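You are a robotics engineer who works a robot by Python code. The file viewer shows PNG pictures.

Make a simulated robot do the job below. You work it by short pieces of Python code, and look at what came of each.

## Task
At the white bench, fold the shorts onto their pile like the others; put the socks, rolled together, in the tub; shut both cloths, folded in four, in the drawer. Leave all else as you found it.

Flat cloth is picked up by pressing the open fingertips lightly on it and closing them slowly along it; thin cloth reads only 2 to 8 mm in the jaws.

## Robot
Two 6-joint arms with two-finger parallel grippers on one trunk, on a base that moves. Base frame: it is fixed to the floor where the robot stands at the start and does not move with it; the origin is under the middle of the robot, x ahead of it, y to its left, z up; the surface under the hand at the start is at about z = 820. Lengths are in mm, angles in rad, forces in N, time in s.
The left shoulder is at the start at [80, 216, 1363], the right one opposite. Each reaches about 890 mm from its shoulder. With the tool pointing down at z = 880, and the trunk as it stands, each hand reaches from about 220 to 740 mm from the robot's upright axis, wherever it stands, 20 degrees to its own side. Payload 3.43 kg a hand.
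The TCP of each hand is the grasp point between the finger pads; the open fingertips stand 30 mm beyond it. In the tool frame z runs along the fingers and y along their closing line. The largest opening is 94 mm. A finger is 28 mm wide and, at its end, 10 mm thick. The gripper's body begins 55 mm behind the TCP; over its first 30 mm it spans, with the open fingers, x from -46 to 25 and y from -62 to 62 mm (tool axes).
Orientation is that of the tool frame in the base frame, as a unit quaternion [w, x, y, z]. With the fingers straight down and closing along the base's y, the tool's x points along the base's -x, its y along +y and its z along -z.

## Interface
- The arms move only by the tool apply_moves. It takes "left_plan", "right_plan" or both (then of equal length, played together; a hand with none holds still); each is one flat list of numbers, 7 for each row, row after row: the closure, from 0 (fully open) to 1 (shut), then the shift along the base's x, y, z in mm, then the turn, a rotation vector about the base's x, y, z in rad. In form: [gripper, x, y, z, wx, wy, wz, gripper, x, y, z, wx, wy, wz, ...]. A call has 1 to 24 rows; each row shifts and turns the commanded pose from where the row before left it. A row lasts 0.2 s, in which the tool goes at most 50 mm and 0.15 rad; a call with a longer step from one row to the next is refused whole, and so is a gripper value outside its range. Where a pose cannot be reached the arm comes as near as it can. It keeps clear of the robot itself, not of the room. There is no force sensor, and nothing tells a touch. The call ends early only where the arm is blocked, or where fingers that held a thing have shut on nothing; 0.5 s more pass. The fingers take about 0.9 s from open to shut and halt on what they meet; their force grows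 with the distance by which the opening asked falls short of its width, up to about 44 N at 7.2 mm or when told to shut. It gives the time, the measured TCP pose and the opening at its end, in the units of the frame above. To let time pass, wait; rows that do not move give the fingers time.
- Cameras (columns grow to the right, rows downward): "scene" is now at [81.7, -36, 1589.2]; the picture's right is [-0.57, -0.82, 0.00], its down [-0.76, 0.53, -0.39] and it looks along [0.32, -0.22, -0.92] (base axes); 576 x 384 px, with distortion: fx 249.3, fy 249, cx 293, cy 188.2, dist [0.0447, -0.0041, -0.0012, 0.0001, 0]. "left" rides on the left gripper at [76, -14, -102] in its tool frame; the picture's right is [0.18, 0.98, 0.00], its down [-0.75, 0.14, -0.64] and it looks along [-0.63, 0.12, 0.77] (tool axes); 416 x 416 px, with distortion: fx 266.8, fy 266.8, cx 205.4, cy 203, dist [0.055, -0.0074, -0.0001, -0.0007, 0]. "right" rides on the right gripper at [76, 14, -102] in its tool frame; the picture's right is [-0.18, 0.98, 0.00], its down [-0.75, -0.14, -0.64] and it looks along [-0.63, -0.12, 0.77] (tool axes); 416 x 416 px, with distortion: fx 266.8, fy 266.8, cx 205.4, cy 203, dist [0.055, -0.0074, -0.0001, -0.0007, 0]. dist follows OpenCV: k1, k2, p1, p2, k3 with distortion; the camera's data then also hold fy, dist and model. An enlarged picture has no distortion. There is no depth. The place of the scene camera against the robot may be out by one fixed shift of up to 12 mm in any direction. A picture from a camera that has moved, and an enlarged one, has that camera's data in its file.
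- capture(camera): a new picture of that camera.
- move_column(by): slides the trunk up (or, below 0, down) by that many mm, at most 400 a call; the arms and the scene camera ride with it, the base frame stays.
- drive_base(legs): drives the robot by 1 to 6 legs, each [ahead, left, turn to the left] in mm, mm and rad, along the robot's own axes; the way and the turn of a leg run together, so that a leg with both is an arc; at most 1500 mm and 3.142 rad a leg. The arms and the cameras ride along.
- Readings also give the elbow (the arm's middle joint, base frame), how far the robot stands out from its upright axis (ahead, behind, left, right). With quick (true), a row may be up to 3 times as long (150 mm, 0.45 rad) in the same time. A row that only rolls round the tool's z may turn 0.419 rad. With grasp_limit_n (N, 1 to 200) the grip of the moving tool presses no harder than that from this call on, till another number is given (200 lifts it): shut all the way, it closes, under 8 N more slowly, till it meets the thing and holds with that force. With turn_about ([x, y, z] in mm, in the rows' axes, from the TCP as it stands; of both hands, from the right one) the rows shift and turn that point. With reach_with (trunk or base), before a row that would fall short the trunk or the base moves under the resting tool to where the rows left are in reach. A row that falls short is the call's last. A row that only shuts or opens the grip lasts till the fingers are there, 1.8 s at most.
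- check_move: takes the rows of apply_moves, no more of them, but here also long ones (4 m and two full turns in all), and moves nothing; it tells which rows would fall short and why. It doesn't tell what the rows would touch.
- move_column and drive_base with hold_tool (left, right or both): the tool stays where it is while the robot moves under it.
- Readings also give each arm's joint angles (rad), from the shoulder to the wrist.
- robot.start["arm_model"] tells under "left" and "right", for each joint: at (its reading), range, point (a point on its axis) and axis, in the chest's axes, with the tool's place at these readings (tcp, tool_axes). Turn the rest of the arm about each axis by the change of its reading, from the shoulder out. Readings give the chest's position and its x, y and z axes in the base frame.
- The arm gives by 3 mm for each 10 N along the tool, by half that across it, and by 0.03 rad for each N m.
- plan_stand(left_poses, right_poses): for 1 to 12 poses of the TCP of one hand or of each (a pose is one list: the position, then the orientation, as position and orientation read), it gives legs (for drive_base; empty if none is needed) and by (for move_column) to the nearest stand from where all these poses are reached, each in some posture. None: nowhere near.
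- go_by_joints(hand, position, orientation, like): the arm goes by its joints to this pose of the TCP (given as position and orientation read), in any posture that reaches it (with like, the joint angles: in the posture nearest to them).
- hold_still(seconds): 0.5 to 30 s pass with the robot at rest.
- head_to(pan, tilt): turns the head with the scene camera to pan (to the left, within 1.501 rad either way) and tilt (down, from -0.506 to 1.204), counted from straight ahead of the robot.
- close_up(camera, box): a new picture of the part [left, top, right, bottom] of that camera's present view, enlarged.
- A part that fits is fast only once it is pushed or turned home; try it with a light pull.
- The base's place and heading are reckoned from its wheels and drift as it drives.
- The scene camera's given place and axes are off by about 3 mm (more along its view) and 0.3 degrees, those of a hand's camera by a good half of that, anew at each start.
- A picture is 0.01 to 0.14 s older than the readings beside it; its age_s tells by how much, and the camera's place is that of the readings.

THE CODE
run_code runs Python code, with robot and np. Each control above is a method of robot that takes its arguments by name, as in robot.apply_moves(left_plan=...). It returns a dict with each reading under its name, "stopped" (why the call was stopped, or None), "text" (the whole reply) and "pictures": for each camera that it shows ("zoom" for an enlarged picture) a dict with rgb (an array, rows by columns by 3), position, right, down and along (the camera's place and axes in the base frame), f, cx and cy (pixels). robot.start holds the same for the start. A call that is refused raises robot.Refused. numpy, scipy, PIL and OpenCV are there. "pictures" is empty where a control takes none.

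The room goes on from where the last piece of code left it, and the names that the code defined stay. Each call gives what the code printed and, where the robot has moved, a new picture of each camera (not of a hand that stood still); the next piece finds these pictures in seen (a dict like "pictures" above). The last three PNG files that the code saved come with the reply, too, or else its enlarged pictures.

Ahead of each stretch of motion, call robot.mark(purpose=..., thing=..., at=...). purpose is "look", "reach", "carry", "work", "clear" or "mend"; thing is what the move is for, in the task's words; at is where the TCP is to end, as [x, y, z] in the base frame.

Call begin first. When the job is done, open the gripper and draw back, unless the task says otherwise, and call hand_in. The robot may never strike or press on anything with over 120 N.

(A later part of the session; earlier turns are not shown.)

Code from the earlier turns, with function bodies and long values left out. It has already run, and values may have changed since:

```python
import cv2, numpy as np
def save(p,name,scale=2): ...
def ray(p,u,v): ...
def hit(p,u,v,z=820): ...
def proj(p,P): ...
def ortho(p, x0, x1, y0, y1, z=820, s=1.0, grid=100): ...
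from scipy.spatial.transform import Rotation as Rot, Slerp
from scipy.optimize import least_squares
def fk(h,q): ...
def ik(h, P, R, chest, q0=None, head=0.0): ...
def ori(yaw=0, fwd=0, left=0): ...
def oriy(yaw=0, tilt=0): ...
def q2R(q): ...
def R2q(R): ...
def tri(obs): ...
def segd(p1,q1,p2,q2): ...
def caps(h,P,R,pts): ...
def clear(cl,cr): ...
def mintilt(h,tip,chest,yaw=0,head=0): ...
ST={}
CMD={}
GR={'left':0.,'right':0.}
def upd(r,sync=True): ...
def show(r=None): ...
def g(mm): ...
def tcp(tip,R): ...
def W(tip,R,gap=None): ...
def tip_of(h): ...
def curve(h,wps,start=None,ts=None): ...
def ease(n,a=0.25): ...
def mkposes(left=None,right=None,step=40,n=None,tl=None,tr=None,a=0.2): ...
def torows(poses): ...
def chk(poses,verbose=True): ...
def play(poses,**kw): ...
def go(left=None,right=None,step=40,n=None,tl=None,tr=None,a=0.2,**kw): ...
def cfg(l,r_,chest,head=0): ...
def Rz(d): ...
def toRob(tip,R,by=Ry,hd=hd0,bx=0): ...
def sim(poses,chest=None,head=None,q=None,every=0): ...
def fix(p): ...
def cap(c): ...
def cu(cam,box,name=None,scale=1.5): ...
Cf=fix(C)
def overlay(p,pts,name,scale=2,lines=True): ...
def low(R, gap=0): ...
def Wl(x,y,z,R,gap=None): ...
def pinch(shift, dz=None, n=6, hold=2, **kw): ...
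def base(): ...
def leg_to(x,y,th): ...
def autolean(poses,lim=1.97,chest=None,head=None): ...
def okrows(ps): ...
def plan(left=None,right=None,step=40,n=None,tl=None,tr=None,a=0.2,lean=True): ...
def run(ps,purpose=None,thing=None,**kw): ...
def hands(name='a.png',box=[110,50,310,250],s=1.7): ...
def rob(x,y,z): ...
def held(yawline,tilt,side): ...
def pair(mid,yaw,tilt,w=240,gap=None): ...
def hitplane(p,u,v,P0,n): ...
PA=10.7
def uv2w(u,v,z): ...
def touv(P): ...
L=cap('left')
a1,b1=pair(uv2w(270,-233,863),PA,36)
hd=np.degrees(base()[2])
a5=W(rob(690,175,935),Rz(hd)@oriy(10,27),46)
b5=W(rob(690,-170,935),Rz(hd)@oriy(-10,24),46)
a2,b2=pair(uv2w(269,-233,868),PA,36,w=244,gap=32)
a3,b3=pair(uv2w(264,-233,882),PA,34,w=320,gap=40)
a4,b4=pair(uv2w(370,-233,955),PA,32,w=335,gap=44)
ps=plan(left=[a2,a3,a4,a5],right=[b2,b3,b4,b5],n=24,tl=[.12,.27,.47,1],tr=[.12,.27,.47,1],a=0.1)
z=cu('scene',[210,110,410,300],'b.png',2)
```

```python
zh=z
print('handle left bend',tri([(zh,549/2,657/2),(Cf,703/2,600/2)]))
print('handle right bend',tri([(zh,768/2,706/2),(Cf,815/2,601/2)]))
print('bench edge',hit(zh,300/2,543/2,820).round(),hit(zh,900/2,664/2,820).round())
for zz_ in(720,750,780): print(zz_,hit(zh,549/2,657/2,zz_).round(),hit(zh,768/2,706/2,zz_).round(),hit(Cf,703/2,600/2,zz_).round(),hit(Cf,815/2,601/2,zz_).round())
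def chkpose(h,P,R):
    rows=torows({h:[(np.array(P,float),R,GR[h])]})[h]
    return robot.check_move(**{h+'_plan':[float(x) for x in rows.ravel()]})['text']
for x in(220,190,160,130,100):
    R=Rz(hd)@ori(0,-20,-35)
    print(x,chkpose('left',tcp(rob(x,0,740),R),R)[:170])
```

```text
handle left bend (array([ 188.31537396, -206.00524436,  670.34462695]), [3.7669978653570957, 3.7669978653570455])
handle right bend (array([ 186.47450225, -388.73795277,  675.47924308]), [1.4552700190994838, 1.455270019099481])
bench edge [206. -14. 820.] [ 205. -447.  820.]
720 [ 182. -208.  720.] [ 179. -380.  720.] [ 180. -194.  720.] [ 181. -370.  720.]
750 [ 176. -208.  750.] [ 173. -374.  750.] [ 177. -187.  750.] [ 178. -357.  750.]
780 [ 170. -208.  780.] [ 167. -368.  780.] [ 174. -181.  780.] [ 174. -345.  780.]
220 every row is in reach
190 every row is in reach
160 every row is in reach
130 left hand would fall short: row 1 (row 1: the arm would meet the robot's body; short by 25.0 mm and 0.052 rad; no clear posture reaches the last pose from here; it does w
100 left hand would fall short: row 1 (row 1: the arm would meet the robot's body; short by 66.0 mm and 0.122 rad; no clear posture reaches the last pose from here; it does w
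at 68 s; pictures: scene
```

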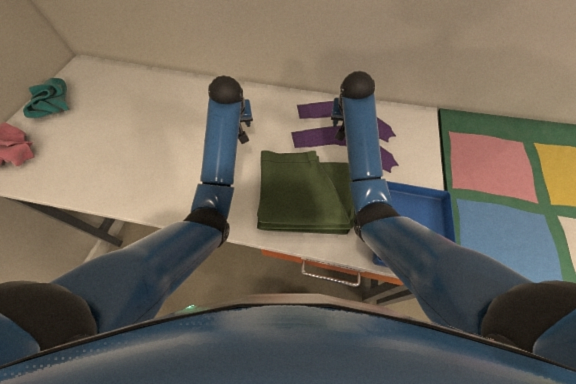

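```python
robot.mark(purpose="reach",thing="the far sock",at=[715,-410,850])
r=robot.drive_base(legs=[leg_to(-8,-245,0.0)]); upd(r); show()
S=cap('scene'); L=cap('left'); R=cap('right')
zz=cu('scene',[170,90,430,260])
save(ortho(zz,500,930,-520,30,z=822,s=2,grid=50),'a.png',1)
save(np.concatenate([ortho(L,600,900,-220,30,z=822,s=2.5,grid=50),ortho(R,560,860,-520,-270,z=822,s=2.5,grid=50)],1),'b.png',1)
```

```text
t 69.7 stopped None base [-7.7, -240.1, 0.005] chest z 1320.9
  left [663.5 -72.1 963.4] tip [676.9 -69.7 936.7] err [0. 0. 0.] rot err 0.0 gap 44.1 q [-0.12  0.52  0.    1.56 -0.13 -1.62  0.26]
  right [ 666.9 -412.2  963.8] tip [ 679.  -414.4  936.4] err [0. 0. 0.] rot err 0.0 gap 47.0 q [-0.12  0.55  0.    1.52 -0.12 -1.66  0.26]
at 70 s; pictures: scene, right, left, a.png, b.png
```

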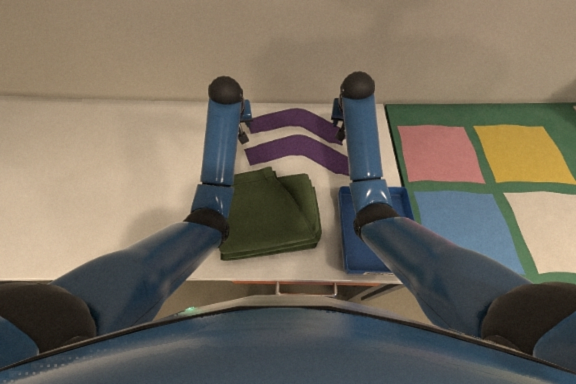

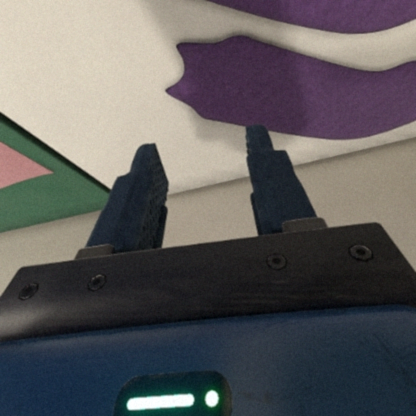

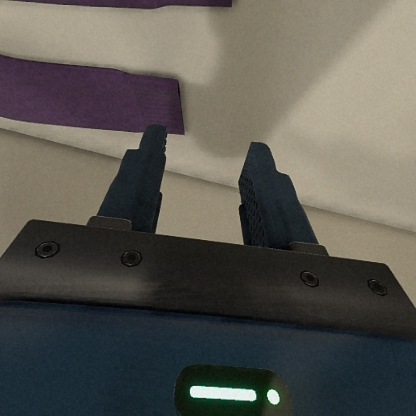

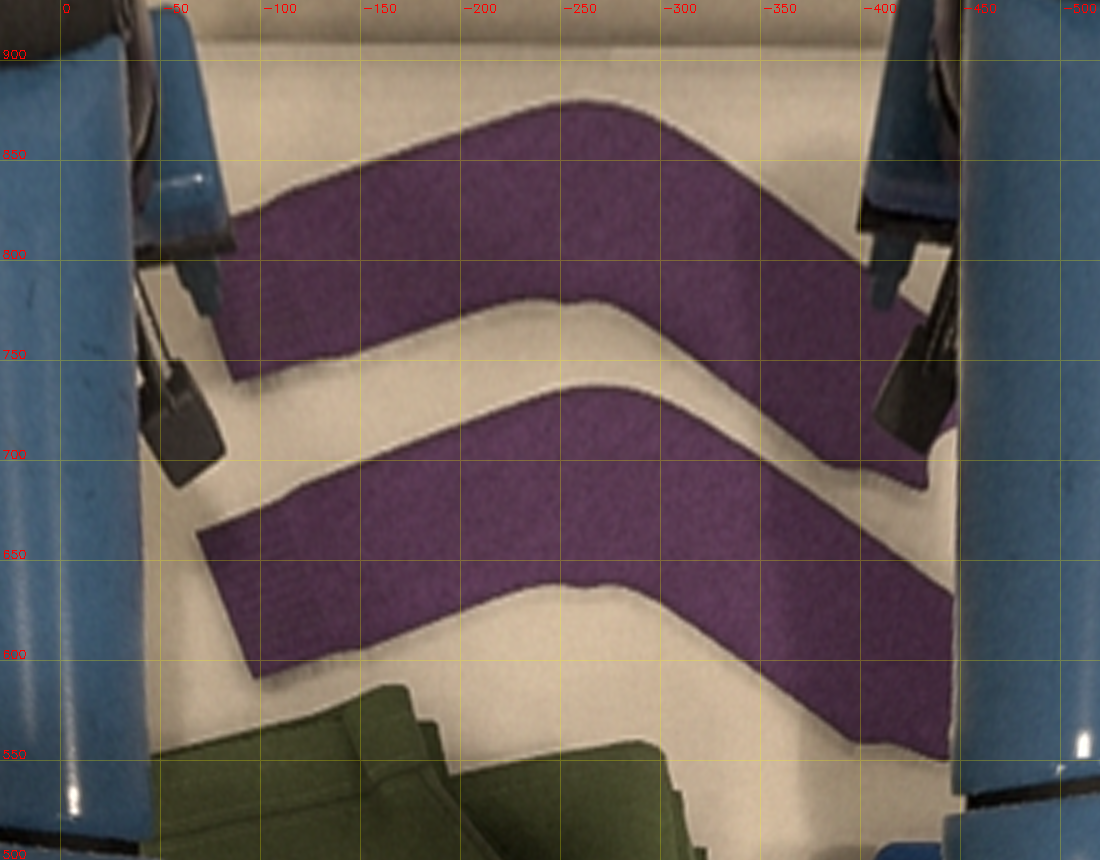

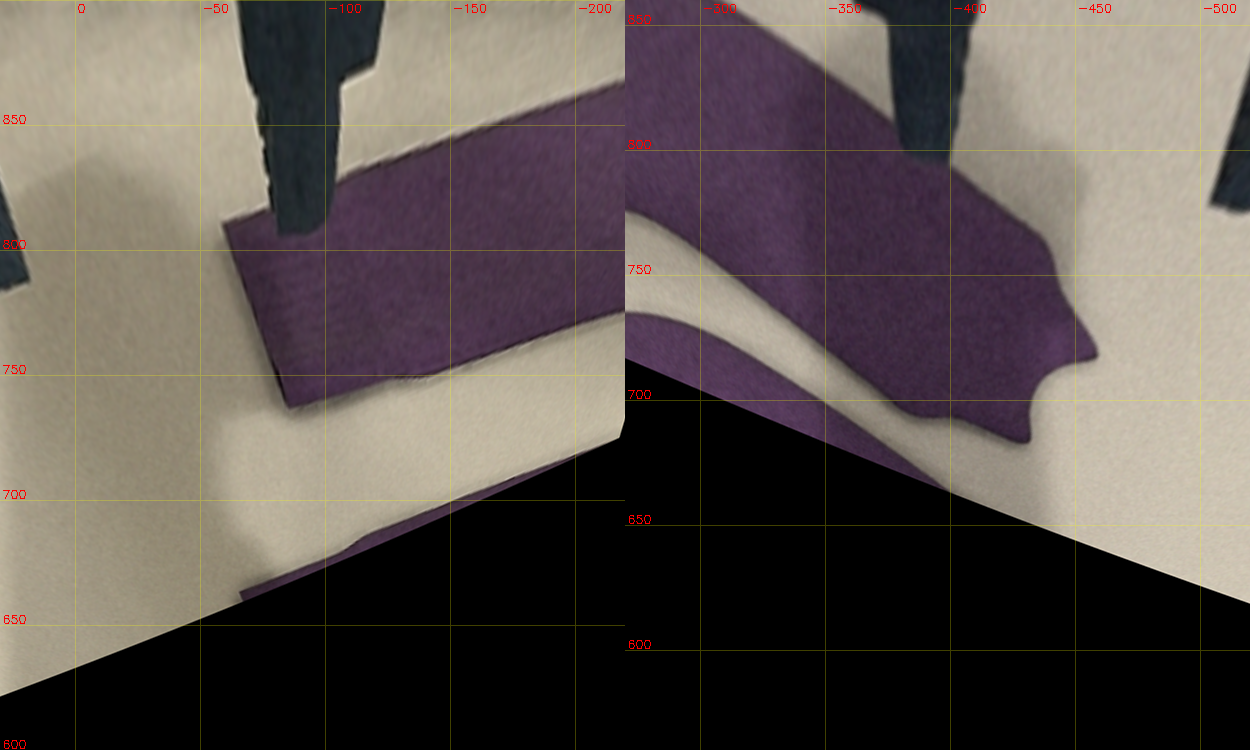

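```python
ch=ST['chest position']
for t in(25,30,35): cfg(W([782,-96,825],oriy(19,t)),None,ch)
for yw in(-35,-28):
    for t in(15,20,25,30): print(yw,t,end=' '); cfg(None,W([724,-412,823],oriy(yw,t)),ch)
```

```text
left 3.2 [-0.16  1.04  0.22 -0.26 -0.88  0.62] clear 
left 0.0 [-0.17  0.89  0.5  -0.3  -0.94  0.63] clear 
left 0.0 [-0.19  0.8   0.64 -0.36 -0.93  0.66] clear 
-35 15 right 0.0 [-0.14  0.85  0.65 -0.18 -1.31  0.78] clear 
-35 20 right 0.0 [-0.16  0.78  0.77 -0.25 -1.3   0.81] clear 
-35 25 right 0.0 [-0.18  0.72  0.86 -0.32 -1.27  0.84] clear 
-35 30 right 0.0 [-0.2   0.66  0.92 -0.4  -1.24  0.88] clear 
-28 15 right 0.0 [-0.13  0.82  0.7  -0.16 -1.31  0.64] clear 
-28 20 right 0.0 [-0.15  0.74  0.83 -0.21 -1.3   0.66] clear 
-28 25 right 0.0 [-0.17  0.68  0.92 -0.27 -1.26  0.69] clear 
-28 30 right 0.0 [-0.19  0.62  0.99 -0.34 -1.21  0.73] clear
at 70 s; pictures: none, as the robot has not moved
```

```python
RL=oriy(19,30); RR=oriy(-36,12)
ps=plan(left=[Wl(780,-94,850,RL,38),Wl(788,-96,819.8,RL,38)],right=[Wl(720,-416,850,RR,38),Wl(724,-416,819.8,RR,38)],step=30,tl=[.75,1],tr=[.75,1])
run(ps,"reach","the far sock")
hands('a.png')
pinch({'left':14*np.array([.33,-.94,0]),'right':14*np.array([.59,.81,0])},n=6); show(); hands('b.png')
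```

```text
rows 9 worst ik err 0 min clearance 139 lowest elbow 1028
check: 9 rows; every row is in reach
t 72.1 stopped None base [-7.3, -240.5, 0.005] chest z 1321.0
  left [ 775.4 -102.5  854.7] tip [789.7 -97.6 828.8] err [ 1.6 -1.6  1.9] rot err 0.004 gap 38.2 q [-0.18  0.96  0.    0.38 -0.32 -0.89  0.64]
  right [ 721.5 -413.7  854.1] tip [ 726.6 -417.2  824.7] err [ 2.5 -1.4  2. ] rot err 0.007 gap 37.2 q [-0.11  0.9   0.    0.56 -0.14 -1.31  0.77]
t 73.8 stopped None base [-7.3, -240.5, 0.005] chest z 1320.9
  left [ 776.4 -109.5  854.8] tip [ 790.6 -104.7  828.8] err [-2.   4.5  2. ] rot err 0.005 gap 9.9 q [-0.18  1.01  0.    0.26 -0.34 -0.83  0.68]
  right [ 727.  -407.3  854.2] tip [ 732.2 -410.9  824.9] err [-0.2 -6.3  2.1] rot err 0.006 gap 11.1 q [-0.12  0.96  0.    0.44 -0.15 -1.25  0.79]
at 74 s; pictures: scene, right, left, a.png, b.png
```

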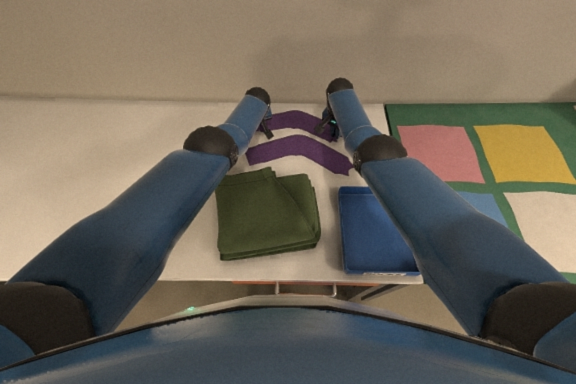

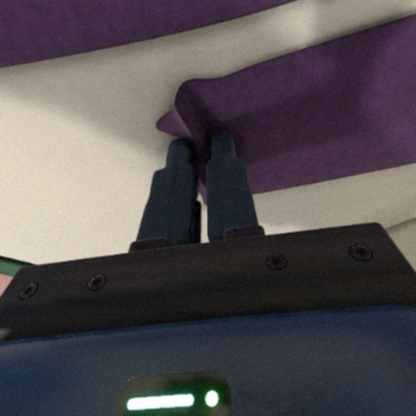

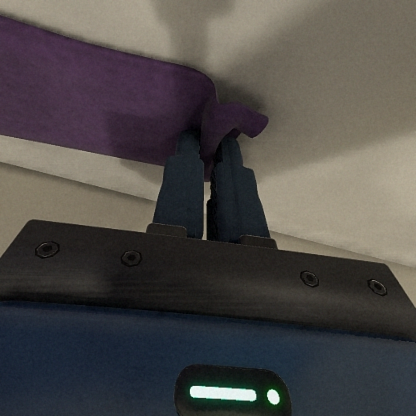

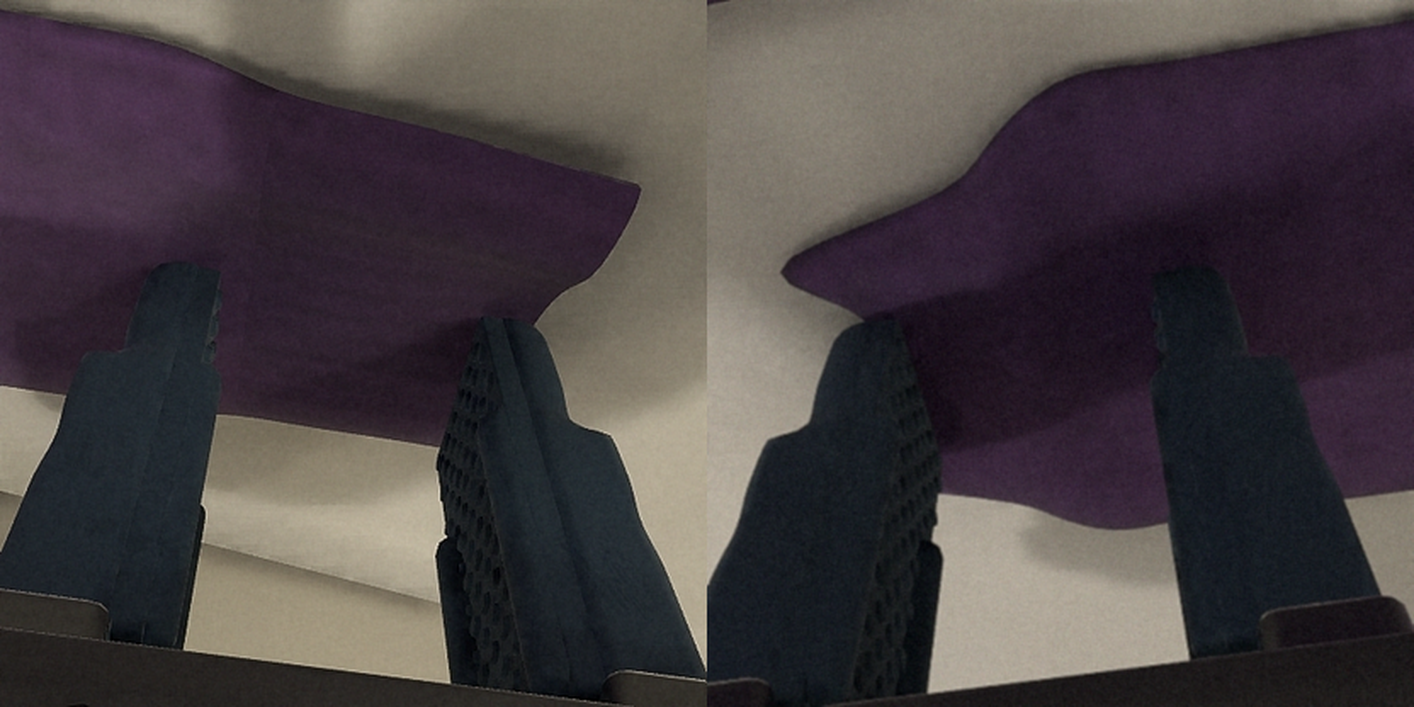

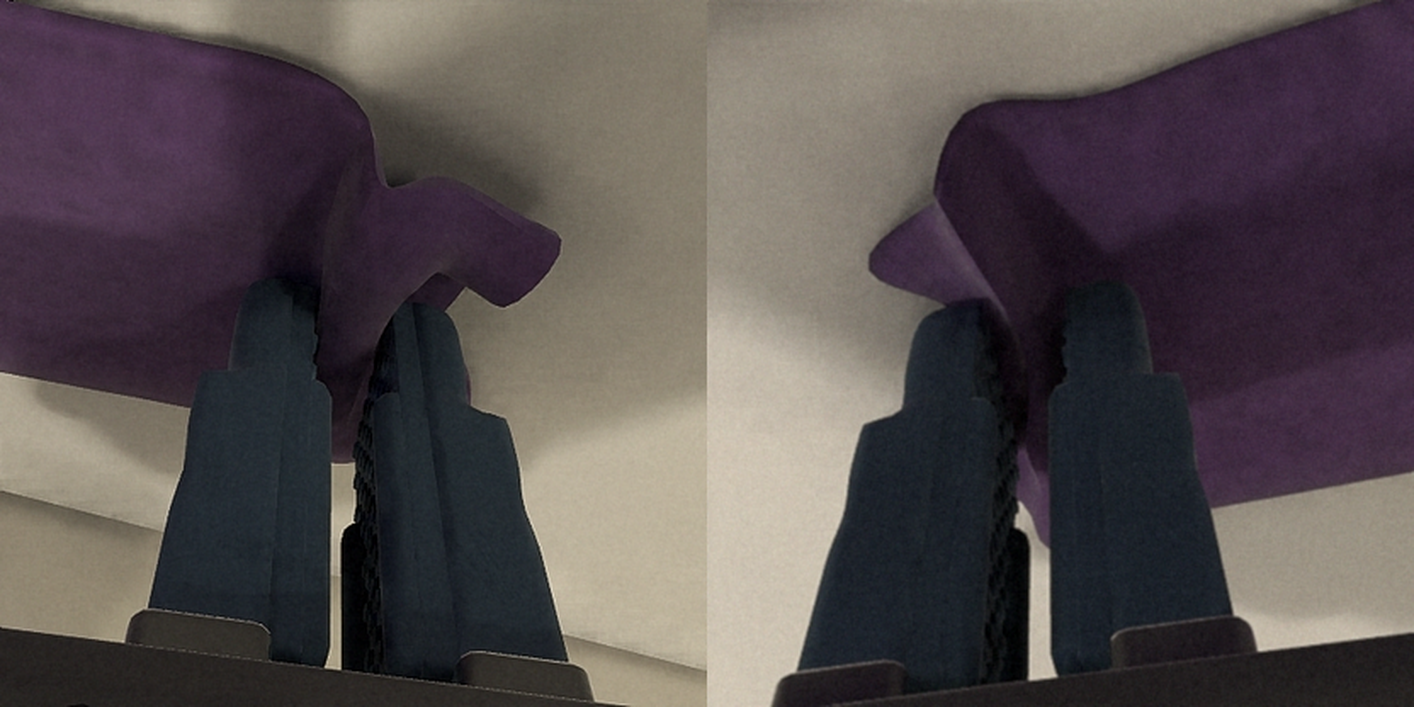

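```python
tl0,tr0=tip_of('left'),tip_of('right')
dl=np.array([-149,-9,0.]); dr=np.array([-136,-13,0.])
def up(z): return np.array([0,0,z])
ps=plan(left=[W(tl0+0.15*dl+up(60),RL),W(tl0+0.45*dl+up(95),oriy(19,27)),W(tl0+0.8*dl+up(55),oriy(19,22)),W(tl0+dl+up(8),oriy(19,18))],
        right=[W(tr0+0.15*dr+up(60),RR),W(tr0+0.45*dr+up(95),oriy(-35,12)),W(tr0+0.8*dr+up(55),oriy(-35,8)),W(tr0+dr+up(9),oriy(-34,3))],step=24,tl=[.25,.5,.75,1],tr=[.25,.5,.75,1])
run(ps,"carry","the far sock onto the near one")
zz=cu('scene',[170,90,430,260],'b.png',2)
```

```text
rows 13 worst ik err 0.7 min clearance 115 lowest elbow 1017
check: 13 rows; every row is in reach
t 77.4 stopped None base [-7.3, -240.5, 0.005] chest z 1320.9
  left [ 632.6 -116.5  862.8] tip [ 641.4 -113.6  834.3] err [-2.3  4.7 -0.5] rot err 0.004 gap 2.5 q [-0.21  0.47  0.    1.36 -0.16 -1.55  0.52]
  right [ 593.9 -422.2  860.9] tip [ 595.2 -423.   830.9] err [-1.1 -5.4 -0.8] rot err 0.002 gap 3.8 q [-0.08  0.48  0.    1.37 -0.03 -1.8   0.68]
at 77 s; pictures: scene, right, left, b.png
```

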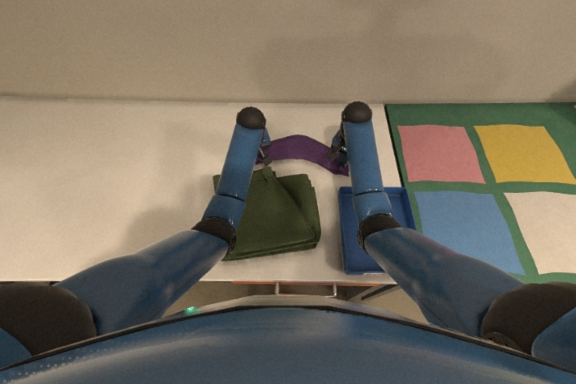

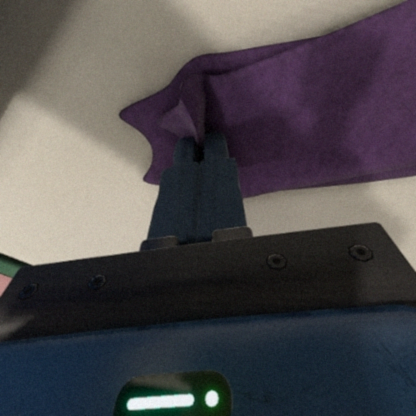

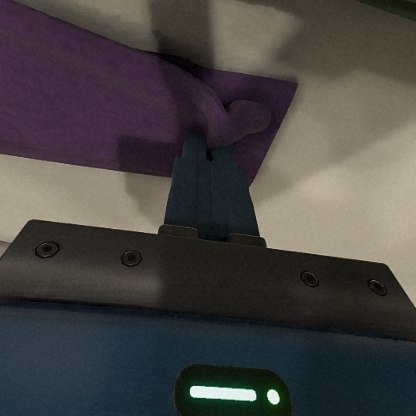

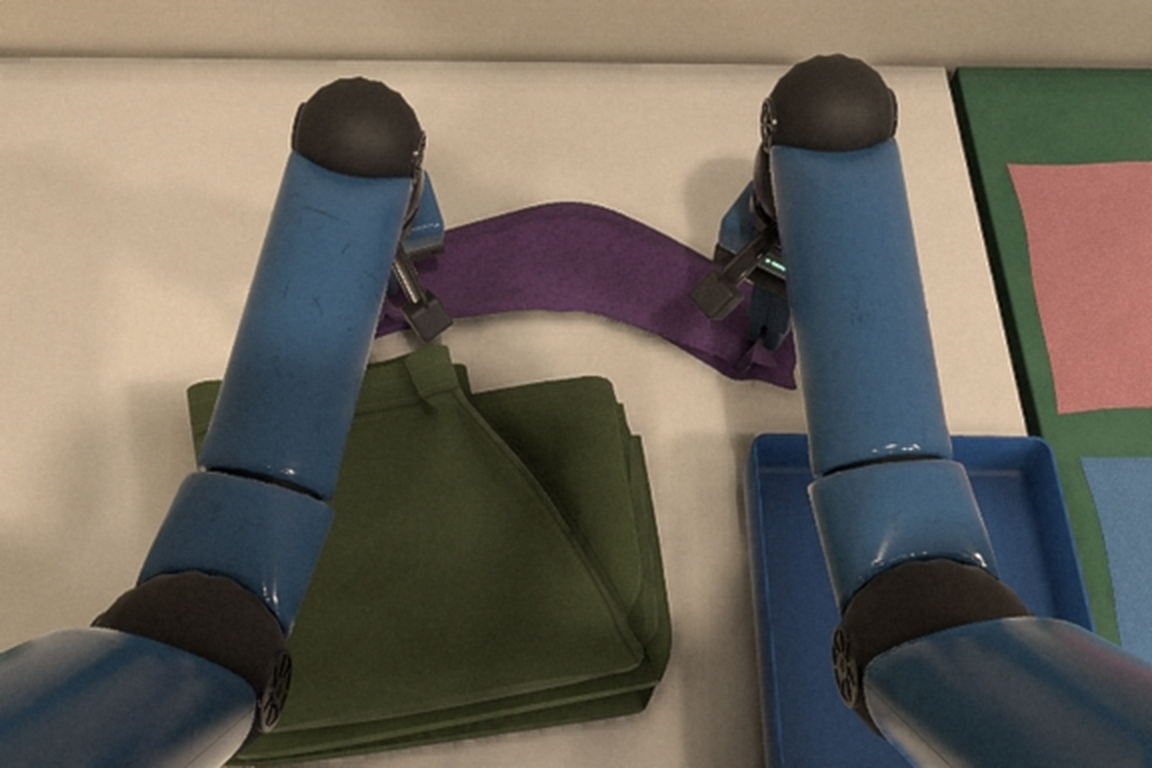

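```python
def sync(*hs):
    for h in hs or ('left','right'): CMD[h]=(np.array(ST[h+'_position'],float),q2R(ST[h+'_orientation']))
sync()
tl0,tr0=tip_of('left'),tip_of('right'); RLc,RRc=CMD['left'][1],CMD['right'][1]
ol=-np.array([.33,-.94,0]); orr=-np.array([.58,.81,0])
ps=plan(left=[W(tl0+ol*8,RLc,24),W(tl0+ol*20+up(3),RLc,44),W(tl0+ol*30+up(60),oriy(10,28),60)],
        right=[W(tr0+orr*8,RRc,24),W(tr0+orr*17+up(2),RRc,42),W(tr0+orr*17+up(26),oriy(-35,3),42)],n=9,tl=[.3,.55,1],tr=[.3,.55,1])
run(ps,"clear","the far sock")
hands('a.png',[60,0,360,300])
```

```text
rows 9 worst ik err 0 min clearance 148 lowest elbow 993
check: 9 rows; every row is in reach
t 79.7 stopped None base [-7.3, -240.5, 0.005] chest z 1320.9
  left [617.9 -87.8 921. ] tip [631.7 -85.2 894.5] err [0.2 0.  0.2] rot err 0.009 gap 58.8 q [-0.17  0.35  0.    1.69 -0.16 -1.58  0.29]
  right [ 583.5 -436.8  886.5] tip [ 584.7 -437.6  856.5] err [-0.5 -0.9 -0.4] rot err 0.003 gap 41.8 q [-0.06  0.46  0.    1.48 -0.03 -1.9   0.66]
at 80 s; pictures: scene, right, left, a.png
```

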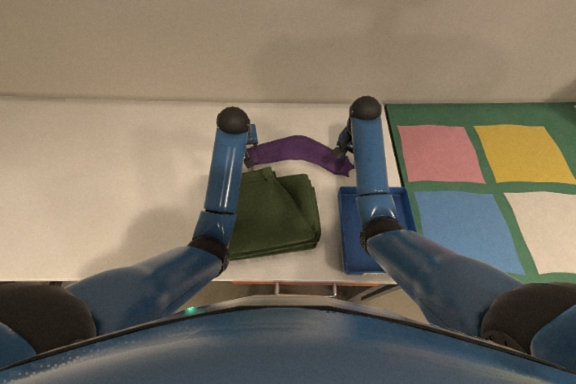

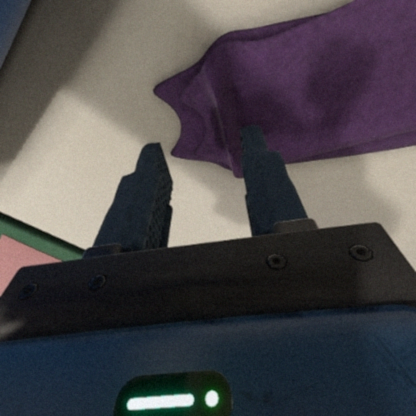

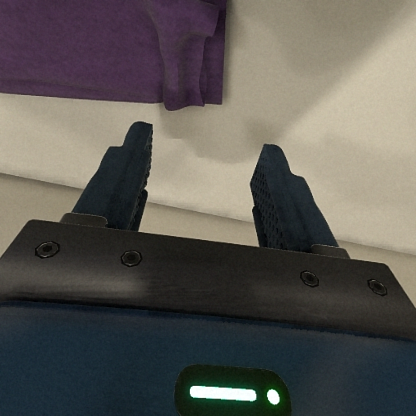

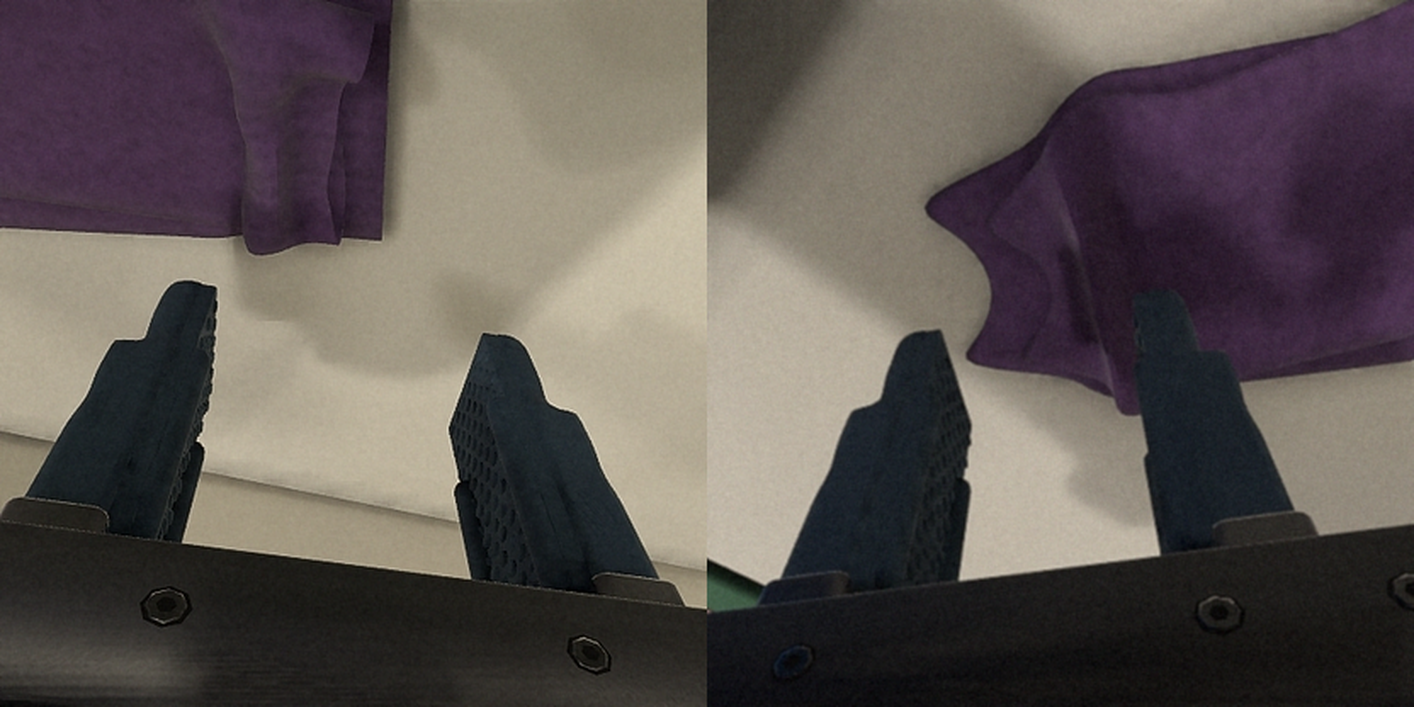

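```python
R=cap('right'); save(ortho(R,520,700,-520,-330,z=824,s=5,grid=20),'a.png',1)
print('notch',hit(R,180,124,822).round(1),'points',hit(R,154,89,822).round(1),hit(R,171,152,822).round(1))
def fkw(h,q):
    ch=np.array(ST['chest position']); Rc=Rot.from_rotvec([0,0,base()[2]]).as_matrix()
    P,R,pts=fk(h,q); return Rc@P+ch,Rc@R,pts@Rc.T+ch
for h in('left','right'):
    P,R_,_=fkw(h,ST[h+'_joint angles']); print(h,(P-CMD[h][0]).round(1),Rot.from_matrix(R_@CMD[h][1].T).as_rotvec().round(4))
def wq(C,j4,j5,j6,q0=(-0.55,0.4,1.2),h='left',back=12):
    # arm joints that put the point `back` mm behind the TCP at C
    def f(x):
        P,R,_=fkw(h,[x[0],x[1],0,x[2],j4,j5,j6]); return P-back*R[:,2]-np.array(C)
    x=least_squares(f,q0).x; return np.array([x[0],x[1],0,x[2],j4,j5,j6])
for C in([620,-380,1010],[620,-380,985]):
  for u in np.linspace(-1,1,5):
    q=wq(C,2.78*u,0.2,2.93*u); P,R_,pts=fkw('left',q)
    print(q.round(2),'axis yaw',round(np.degrees(np.arctan2(R_[1,2],R_[0,2]))),'pitch',round(np.degrees(np.arcsin(R_[2,2]))),'y',R_[:,1].round(2),'cam',(P+R_@[76,-14,-102]).round(),'elbow',pts[3].round())
```

```text
notch [ 570.4 -446.4  822. ] points [ 545.2 -440.5  822. ] [ 579.5 -466.7  822. ]
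left [ 0.1 -0.2  1. ] [ 0.008   0.0037 -0.0037]
right [-0.9 -0.5 -0.3] [0.0029 0.0011 0.0003]
[-0.55  0.29  0.    1.47 -2.78  0.2  -2.93] axis yaw -35 pitch 0 y [ 0.49  0.69 -0.54] cam [ 516. -371.  953.] elbow [ 190. -103.  984.]
[-0.51  0.3   0.    1.38 -1.39  0.2  -1.46] axis yaw -40 pitch 8 y [-0.65 -0.71  0.26] cam [ 566. -291. 1066.] elbow [ 195. -101.  986.]
[-0.57  0.31  0.    1.31  0.    0.2   0.  ] axis yaw -32 pitch 14 y [0.54 0.84 0.  ] cam [ 554. -355.  915.] elbow [ 193. -109.  987.]
[-0.63  0.3   0.    1.38  1.39  0.2   1.46] axis yaw -24 pitch 8 y [-0.37 -0.89 -0.26] cam [ 526. -344. 1074.] elbow [ 186. -115.  986.]
[-0.59  0.29  0.    1.47  2.78  0.2   2.93] axis yaw -30 pitch 0 y [0.41 0.74 0.54] cam [ 556. -311.  938.] elbow [ 187. -108.  984.]
[-0.55  0.29  0.    1.43 -2.78  0.2  -2.93] axis yaw -35 pitch -2 y [ 0.47  0.7  -0.54] cam [ 514. -370.  932.] elbow [ 189. -103.  984.]
[-0.51  0.3   0.    1.33 -1.39  0.2  -1.46] axis yaw -40 pitch 5 y [-0.64 -0.72  0.27] cam [ 569. -292. 1046.] elbow [ 195. -100.  986.]
[-0.57  0.3   0.    1.26  0.    0.2   0.  ] axis yaw -32 pitch 11 y [0.54 0.84 0.  ] cam [ 550. -352.  893.] elbow [ 192. -108.  986.]
[-0.63  0.3   0.    1.33  1.39  0.2   1.46] axis yaw -24 pitch 5 y [-0.38 -0.89 -0.27] cam [ 529. -346. 1053.] elbow [ 186. -114.  986.]
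[-0.59  0.29  0.    1.43  2.78  0.2   2.93] axis yaw -30 pitch -2 y [0.44 0.72 0.54] cam [ 554. -309.  917.] elbow [ 186. -108.  984.]
at 80 s; pictures: a.png
```

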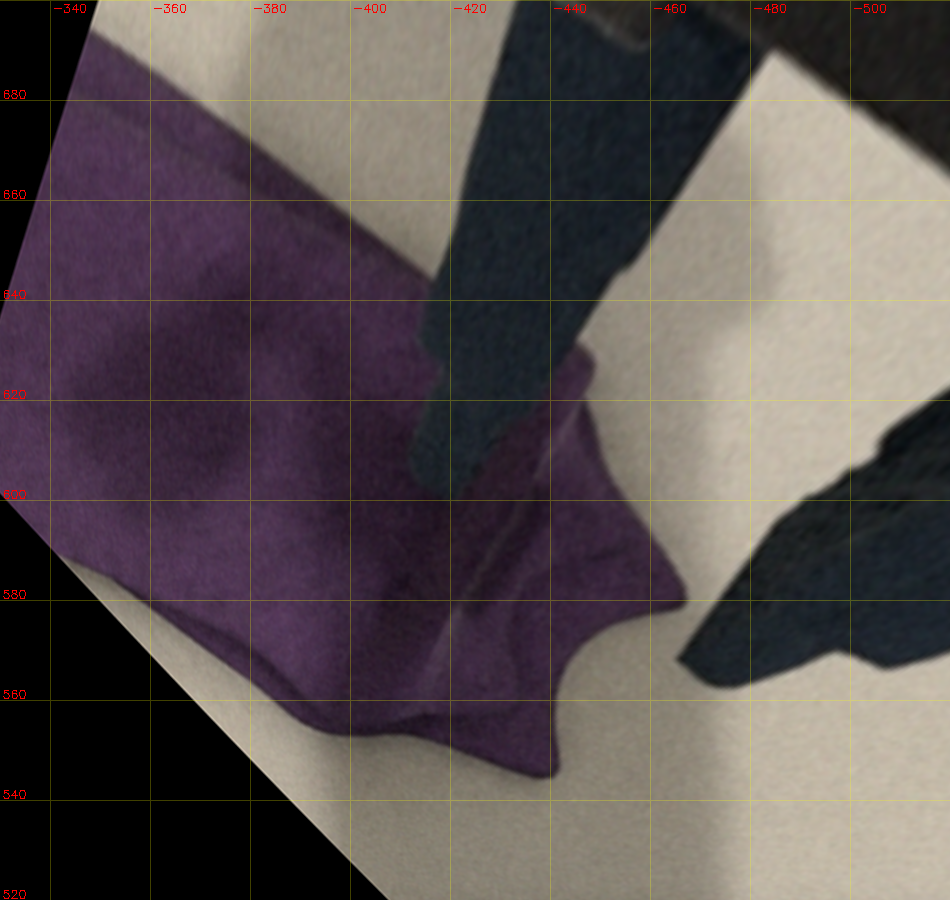

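```python
sync()
RR=oriy(-35,0); d=np.array([.574,.819,0])
c=np.array([570.5,-446.4,0])+23*d
ps=plan(right=[W(c+up(838),RR,44),W(c+up(820.5),RR,44)],n=4,lean=False)
run(ps,"reach","both socks' toes")
pinch({'right':8*d},n=6,hold=4); show()
z=cu('right',[110,30,330,250],'a.png',2)
```

```text
rows 4 worst ik err 0 min clearance 184 lowest elbow 993
check: 4 rows; every row is in reach
t 80.9 stopped None base [-7.3, -240.5, 0.005] chest z 1321.1
  left [617.  -87.7 921.6] tip [630.7 -85.1 895.1] err [-0.9  0.1  0.6] rot err 0.003 gap 58.8 q [-0.17  0.35  0.    1.69 -0.16 -1.58  0.3 ]
  right [ 583.5 -427.   854. ] tip [ 583.7 -427.   824. ] err [-0.2  0.6  3.5] rot err 0.008 gap 44.7 q [-0.06  0.46  0.    1.37 -0.   -1.82  0.68]
t 83.0 stopped None base [-7.3, -240.5, 0.005] chest z 1320.9
  left [617.2 -87.7 921.4] tip [630.9 -85.1 894.9] err [-0.7  0.1  0.4] rot err 0.003 gap 58.8 q [-0.17  0.35  0.    1.69 -0.16 -1.58  0.3 ]
  right [ 588.6 -420.3  854. ] tip [ 588.8 -420.3  824. ] err [0.3 0.7 3.5] rot err 0.008 gap 3.4 q [-0.08  0.48  0.    1.34  0.   -1.81  0.69]
at 83 s; pictures: scene, right, a.png
```

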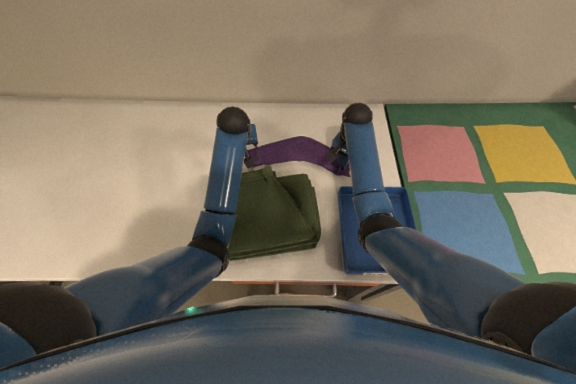

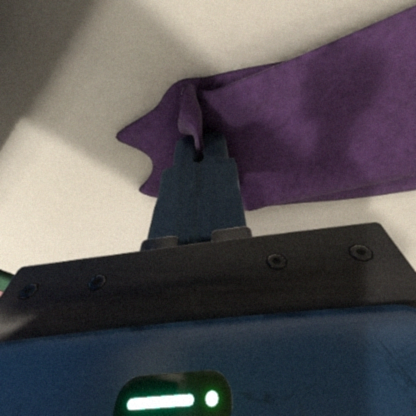

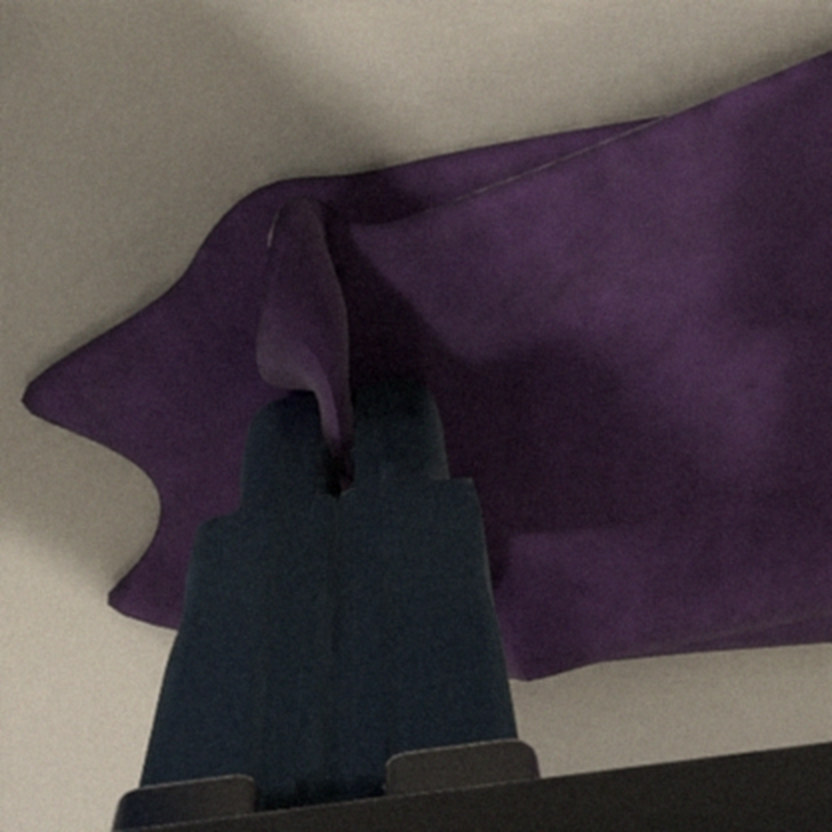

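```python
def leanto(dirv,deg): 
    dirv=np.array(dirv,float); dirv/=np.linalg.norm(dirv)
    return Rot.from_rotvec(np.cross(dirv,[0,0,1.])*np.radians(deg)).as_matrix()
RR2=leanto(d,5)@oriy(-35,0); print(RR2[:,2].round(3))
c=np.array([570.5,-446.4,0])+25*d
ps=plan(right=[W(c+3*d+up(832),RR,30),W(c+up(833),RR2,50),W(c+up(819.5),RR2,50)],n=8,tr=[.3,.62,1],lean=False)
run(ps,"mend","both socks' toes")
z=cu('right',[90,30,330,270],'a.png',2)
```

```text
[ 0.05   0.071 -0.996]
rows 8 worst ik err 0 min clearance 178 lowest elbow 994
check: 8 rows; every row is in reach
t 84.9 stopped None base [-7.3, -240.4, 0.005] chest z 1321.1
  left [616.7 -87.2 921.6] tip [630.5 -84.6 895.1] err [-1.2  0.6  0.6] rot err 0.002 gap 58.8 q [-0.17  0.35  0.    1.69 -0.16 -1.58  0.3 ]
  right [ 583.6 -427.6  854.1] tip [ 585.2 -425.6  824.2] err [0.3 0.5 4.7] rot err 0.005 gap 50.0 q [-0.04  0.43  0.    1.41  0.07 -1.79  0.67]
at 85 s; pictures: scene, right, a.png
```

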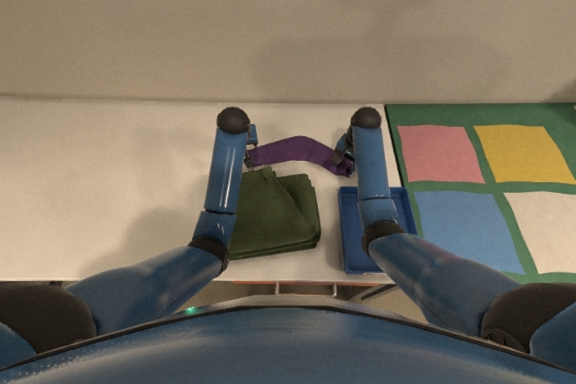

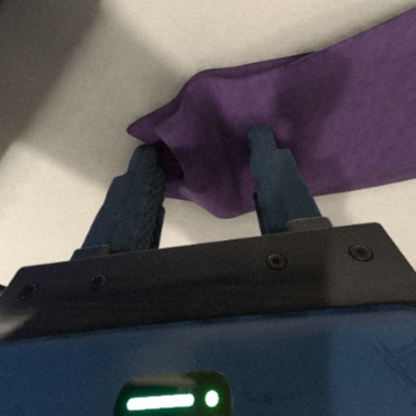

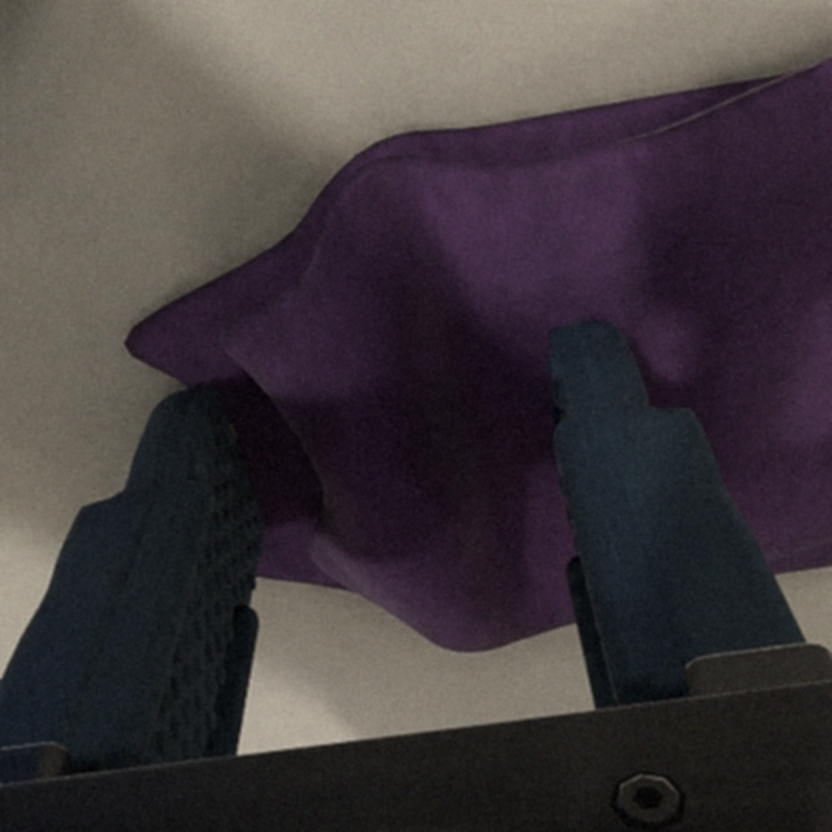

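```python
pinch({'right':14*d},n=7,hold=4); show()
z=cu('right',[90,30,330,270],'a.png',2)
```

```text
t 87.2 stopped None base [-7.3, -240.5, 0.005] chest z 1320.8
  left [617.2 -87.7 921.4] tip [630.9 -85.1 894.9] err [-0.7  0.1  0.4] rot err 0.003 gap 58.8 q [-0.17  0.35  0.    1.69 -0.16 -1.58  0.3 ]
  right [ 591.  -417.5  853.4] tip [ 592.6 -415.4  823.5] err [-0.4 -0.9  4. ] rot err 0.004 gap 6.9 q [-0.05  0.46  0.    1.38  0.07 -1.77  0.69]
at 87 s; pictures: scene, right, a.png
```

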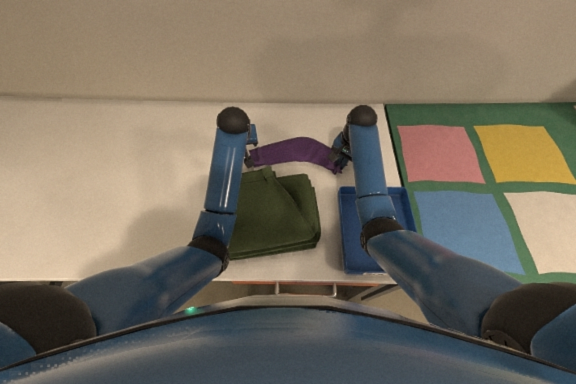

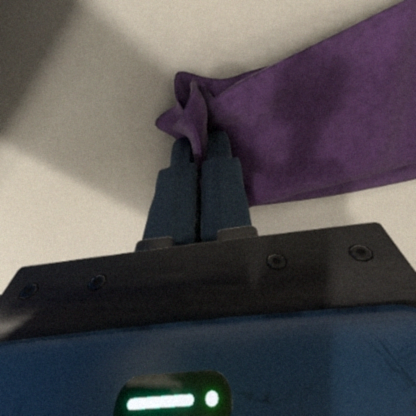

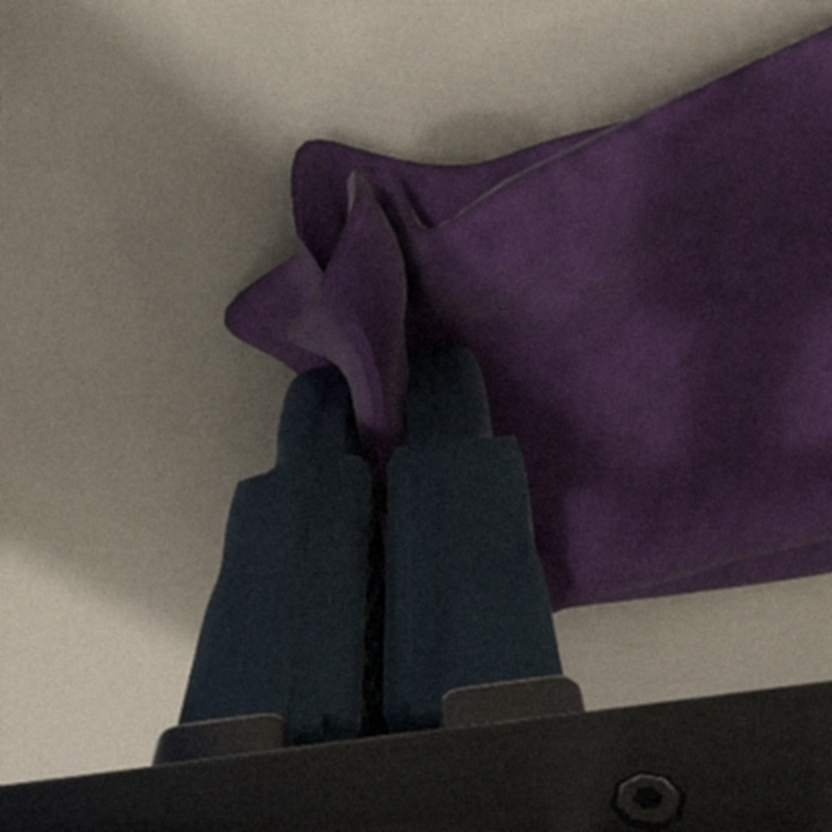

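```python
RF=leanto(d,48)@oriy(-35,10)
ps=plan(right=[W([600,-405,890],leanto(d,18)@oriy(-35,2)),W([625,-372,1040],RF)],step=30)
run(ps,"work","roll the socks together")
z=cu('scene',[230,70,430,220],'a.png',2)
q1=wq(np.array([632,-362,1012])-130*np.array([.85,-.53,0]),2.78,0.2,2.93); print(q1.round(2))
qs=np.array(ST['left_joint angles'])
def jpath_report(qa,qb,h='left',n=10):
    o='right' if h=='left' else 'left'
    Po,Ro,po=fkw(o,ST[o+'_joint angles'])
    for u in np.linspace(0,1,n+1):
        q=qa+(qb-qa)*u; P,R_,pts=fkw(h,q)
        print(round(u,1),'tip',(P+30*R_[:,2]).round(),'cam',(P+R_@[76,-14,-102]).round(),'clear',round(clear(caps(h,P,R_,pts),caps(o,Po,Ro,po))))
jpath_report(qs,q1)
```

```text
rows 11 worst ik err 0 min clearance 183 lowest elbow 994
check: 11 rows; every row is in reach
t 89.7 stopped None base [-7.3, -240.5, 0.005] chest z 1320.9
  left [618.  -87.6 920.8] tip [631.7 -85.  894.3] err [ 0.1  0.2 -0.2] rot err 0.003 gap 58.8 q [-0.17  0.35  0.    1.69 -0.16 -1.58  0.3 ]
  right [ 608.  -387.2 1060.1] tip [ 624.8 -372.2 1040.4] err [-0.1 -0.2  0.3] rot err 0.003 gap 4.6 q [ 0.07  0.38  0.    1.97  0.57 -1.66  0.88]
[-0.56 -0.07  0.    1.89  2.78  0.2   2.93]
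0.0 tip [631. -85. 894.] cam [ 507. -122.  976.] clear 194
0.1 tip [ 635. -178.  900.] cam [ 505. -188.  980.] clear 139
0.2 tip [ 623. -261.  927.] cam [ 495. -244. 1008.] clear 99
0.3 tip [ 603. -323.  971.] cam [ 482. -276. 1053.] clear 59
0.4 tip [ 581. -359. 1023.] cam [ 475. -279. 1100.] clear 18
0.5 tip [ 565. -370. 1071.] cam [ 479. -258. 1131.] clear 14
0.6 tip [ 559. -360. 1105.] cam [ 492. -225. 1134.] clear 17
0.7 tip [ 561. -339. 1117.] cam [ 506. -197. 1106.] clear 30
0.8 tip [ 567. -319. 1103.] cam [ 512. -186. 1052.] clear 50
0.9 tip [ 569. -309. 1067.] cam [ 497. -198.  989.] clear 57
1.0 tip [ 559. -313. 1015.] cam [ 459. -228.  935.] clear 65
at 90 s; pictures: scene, right, a.png
```

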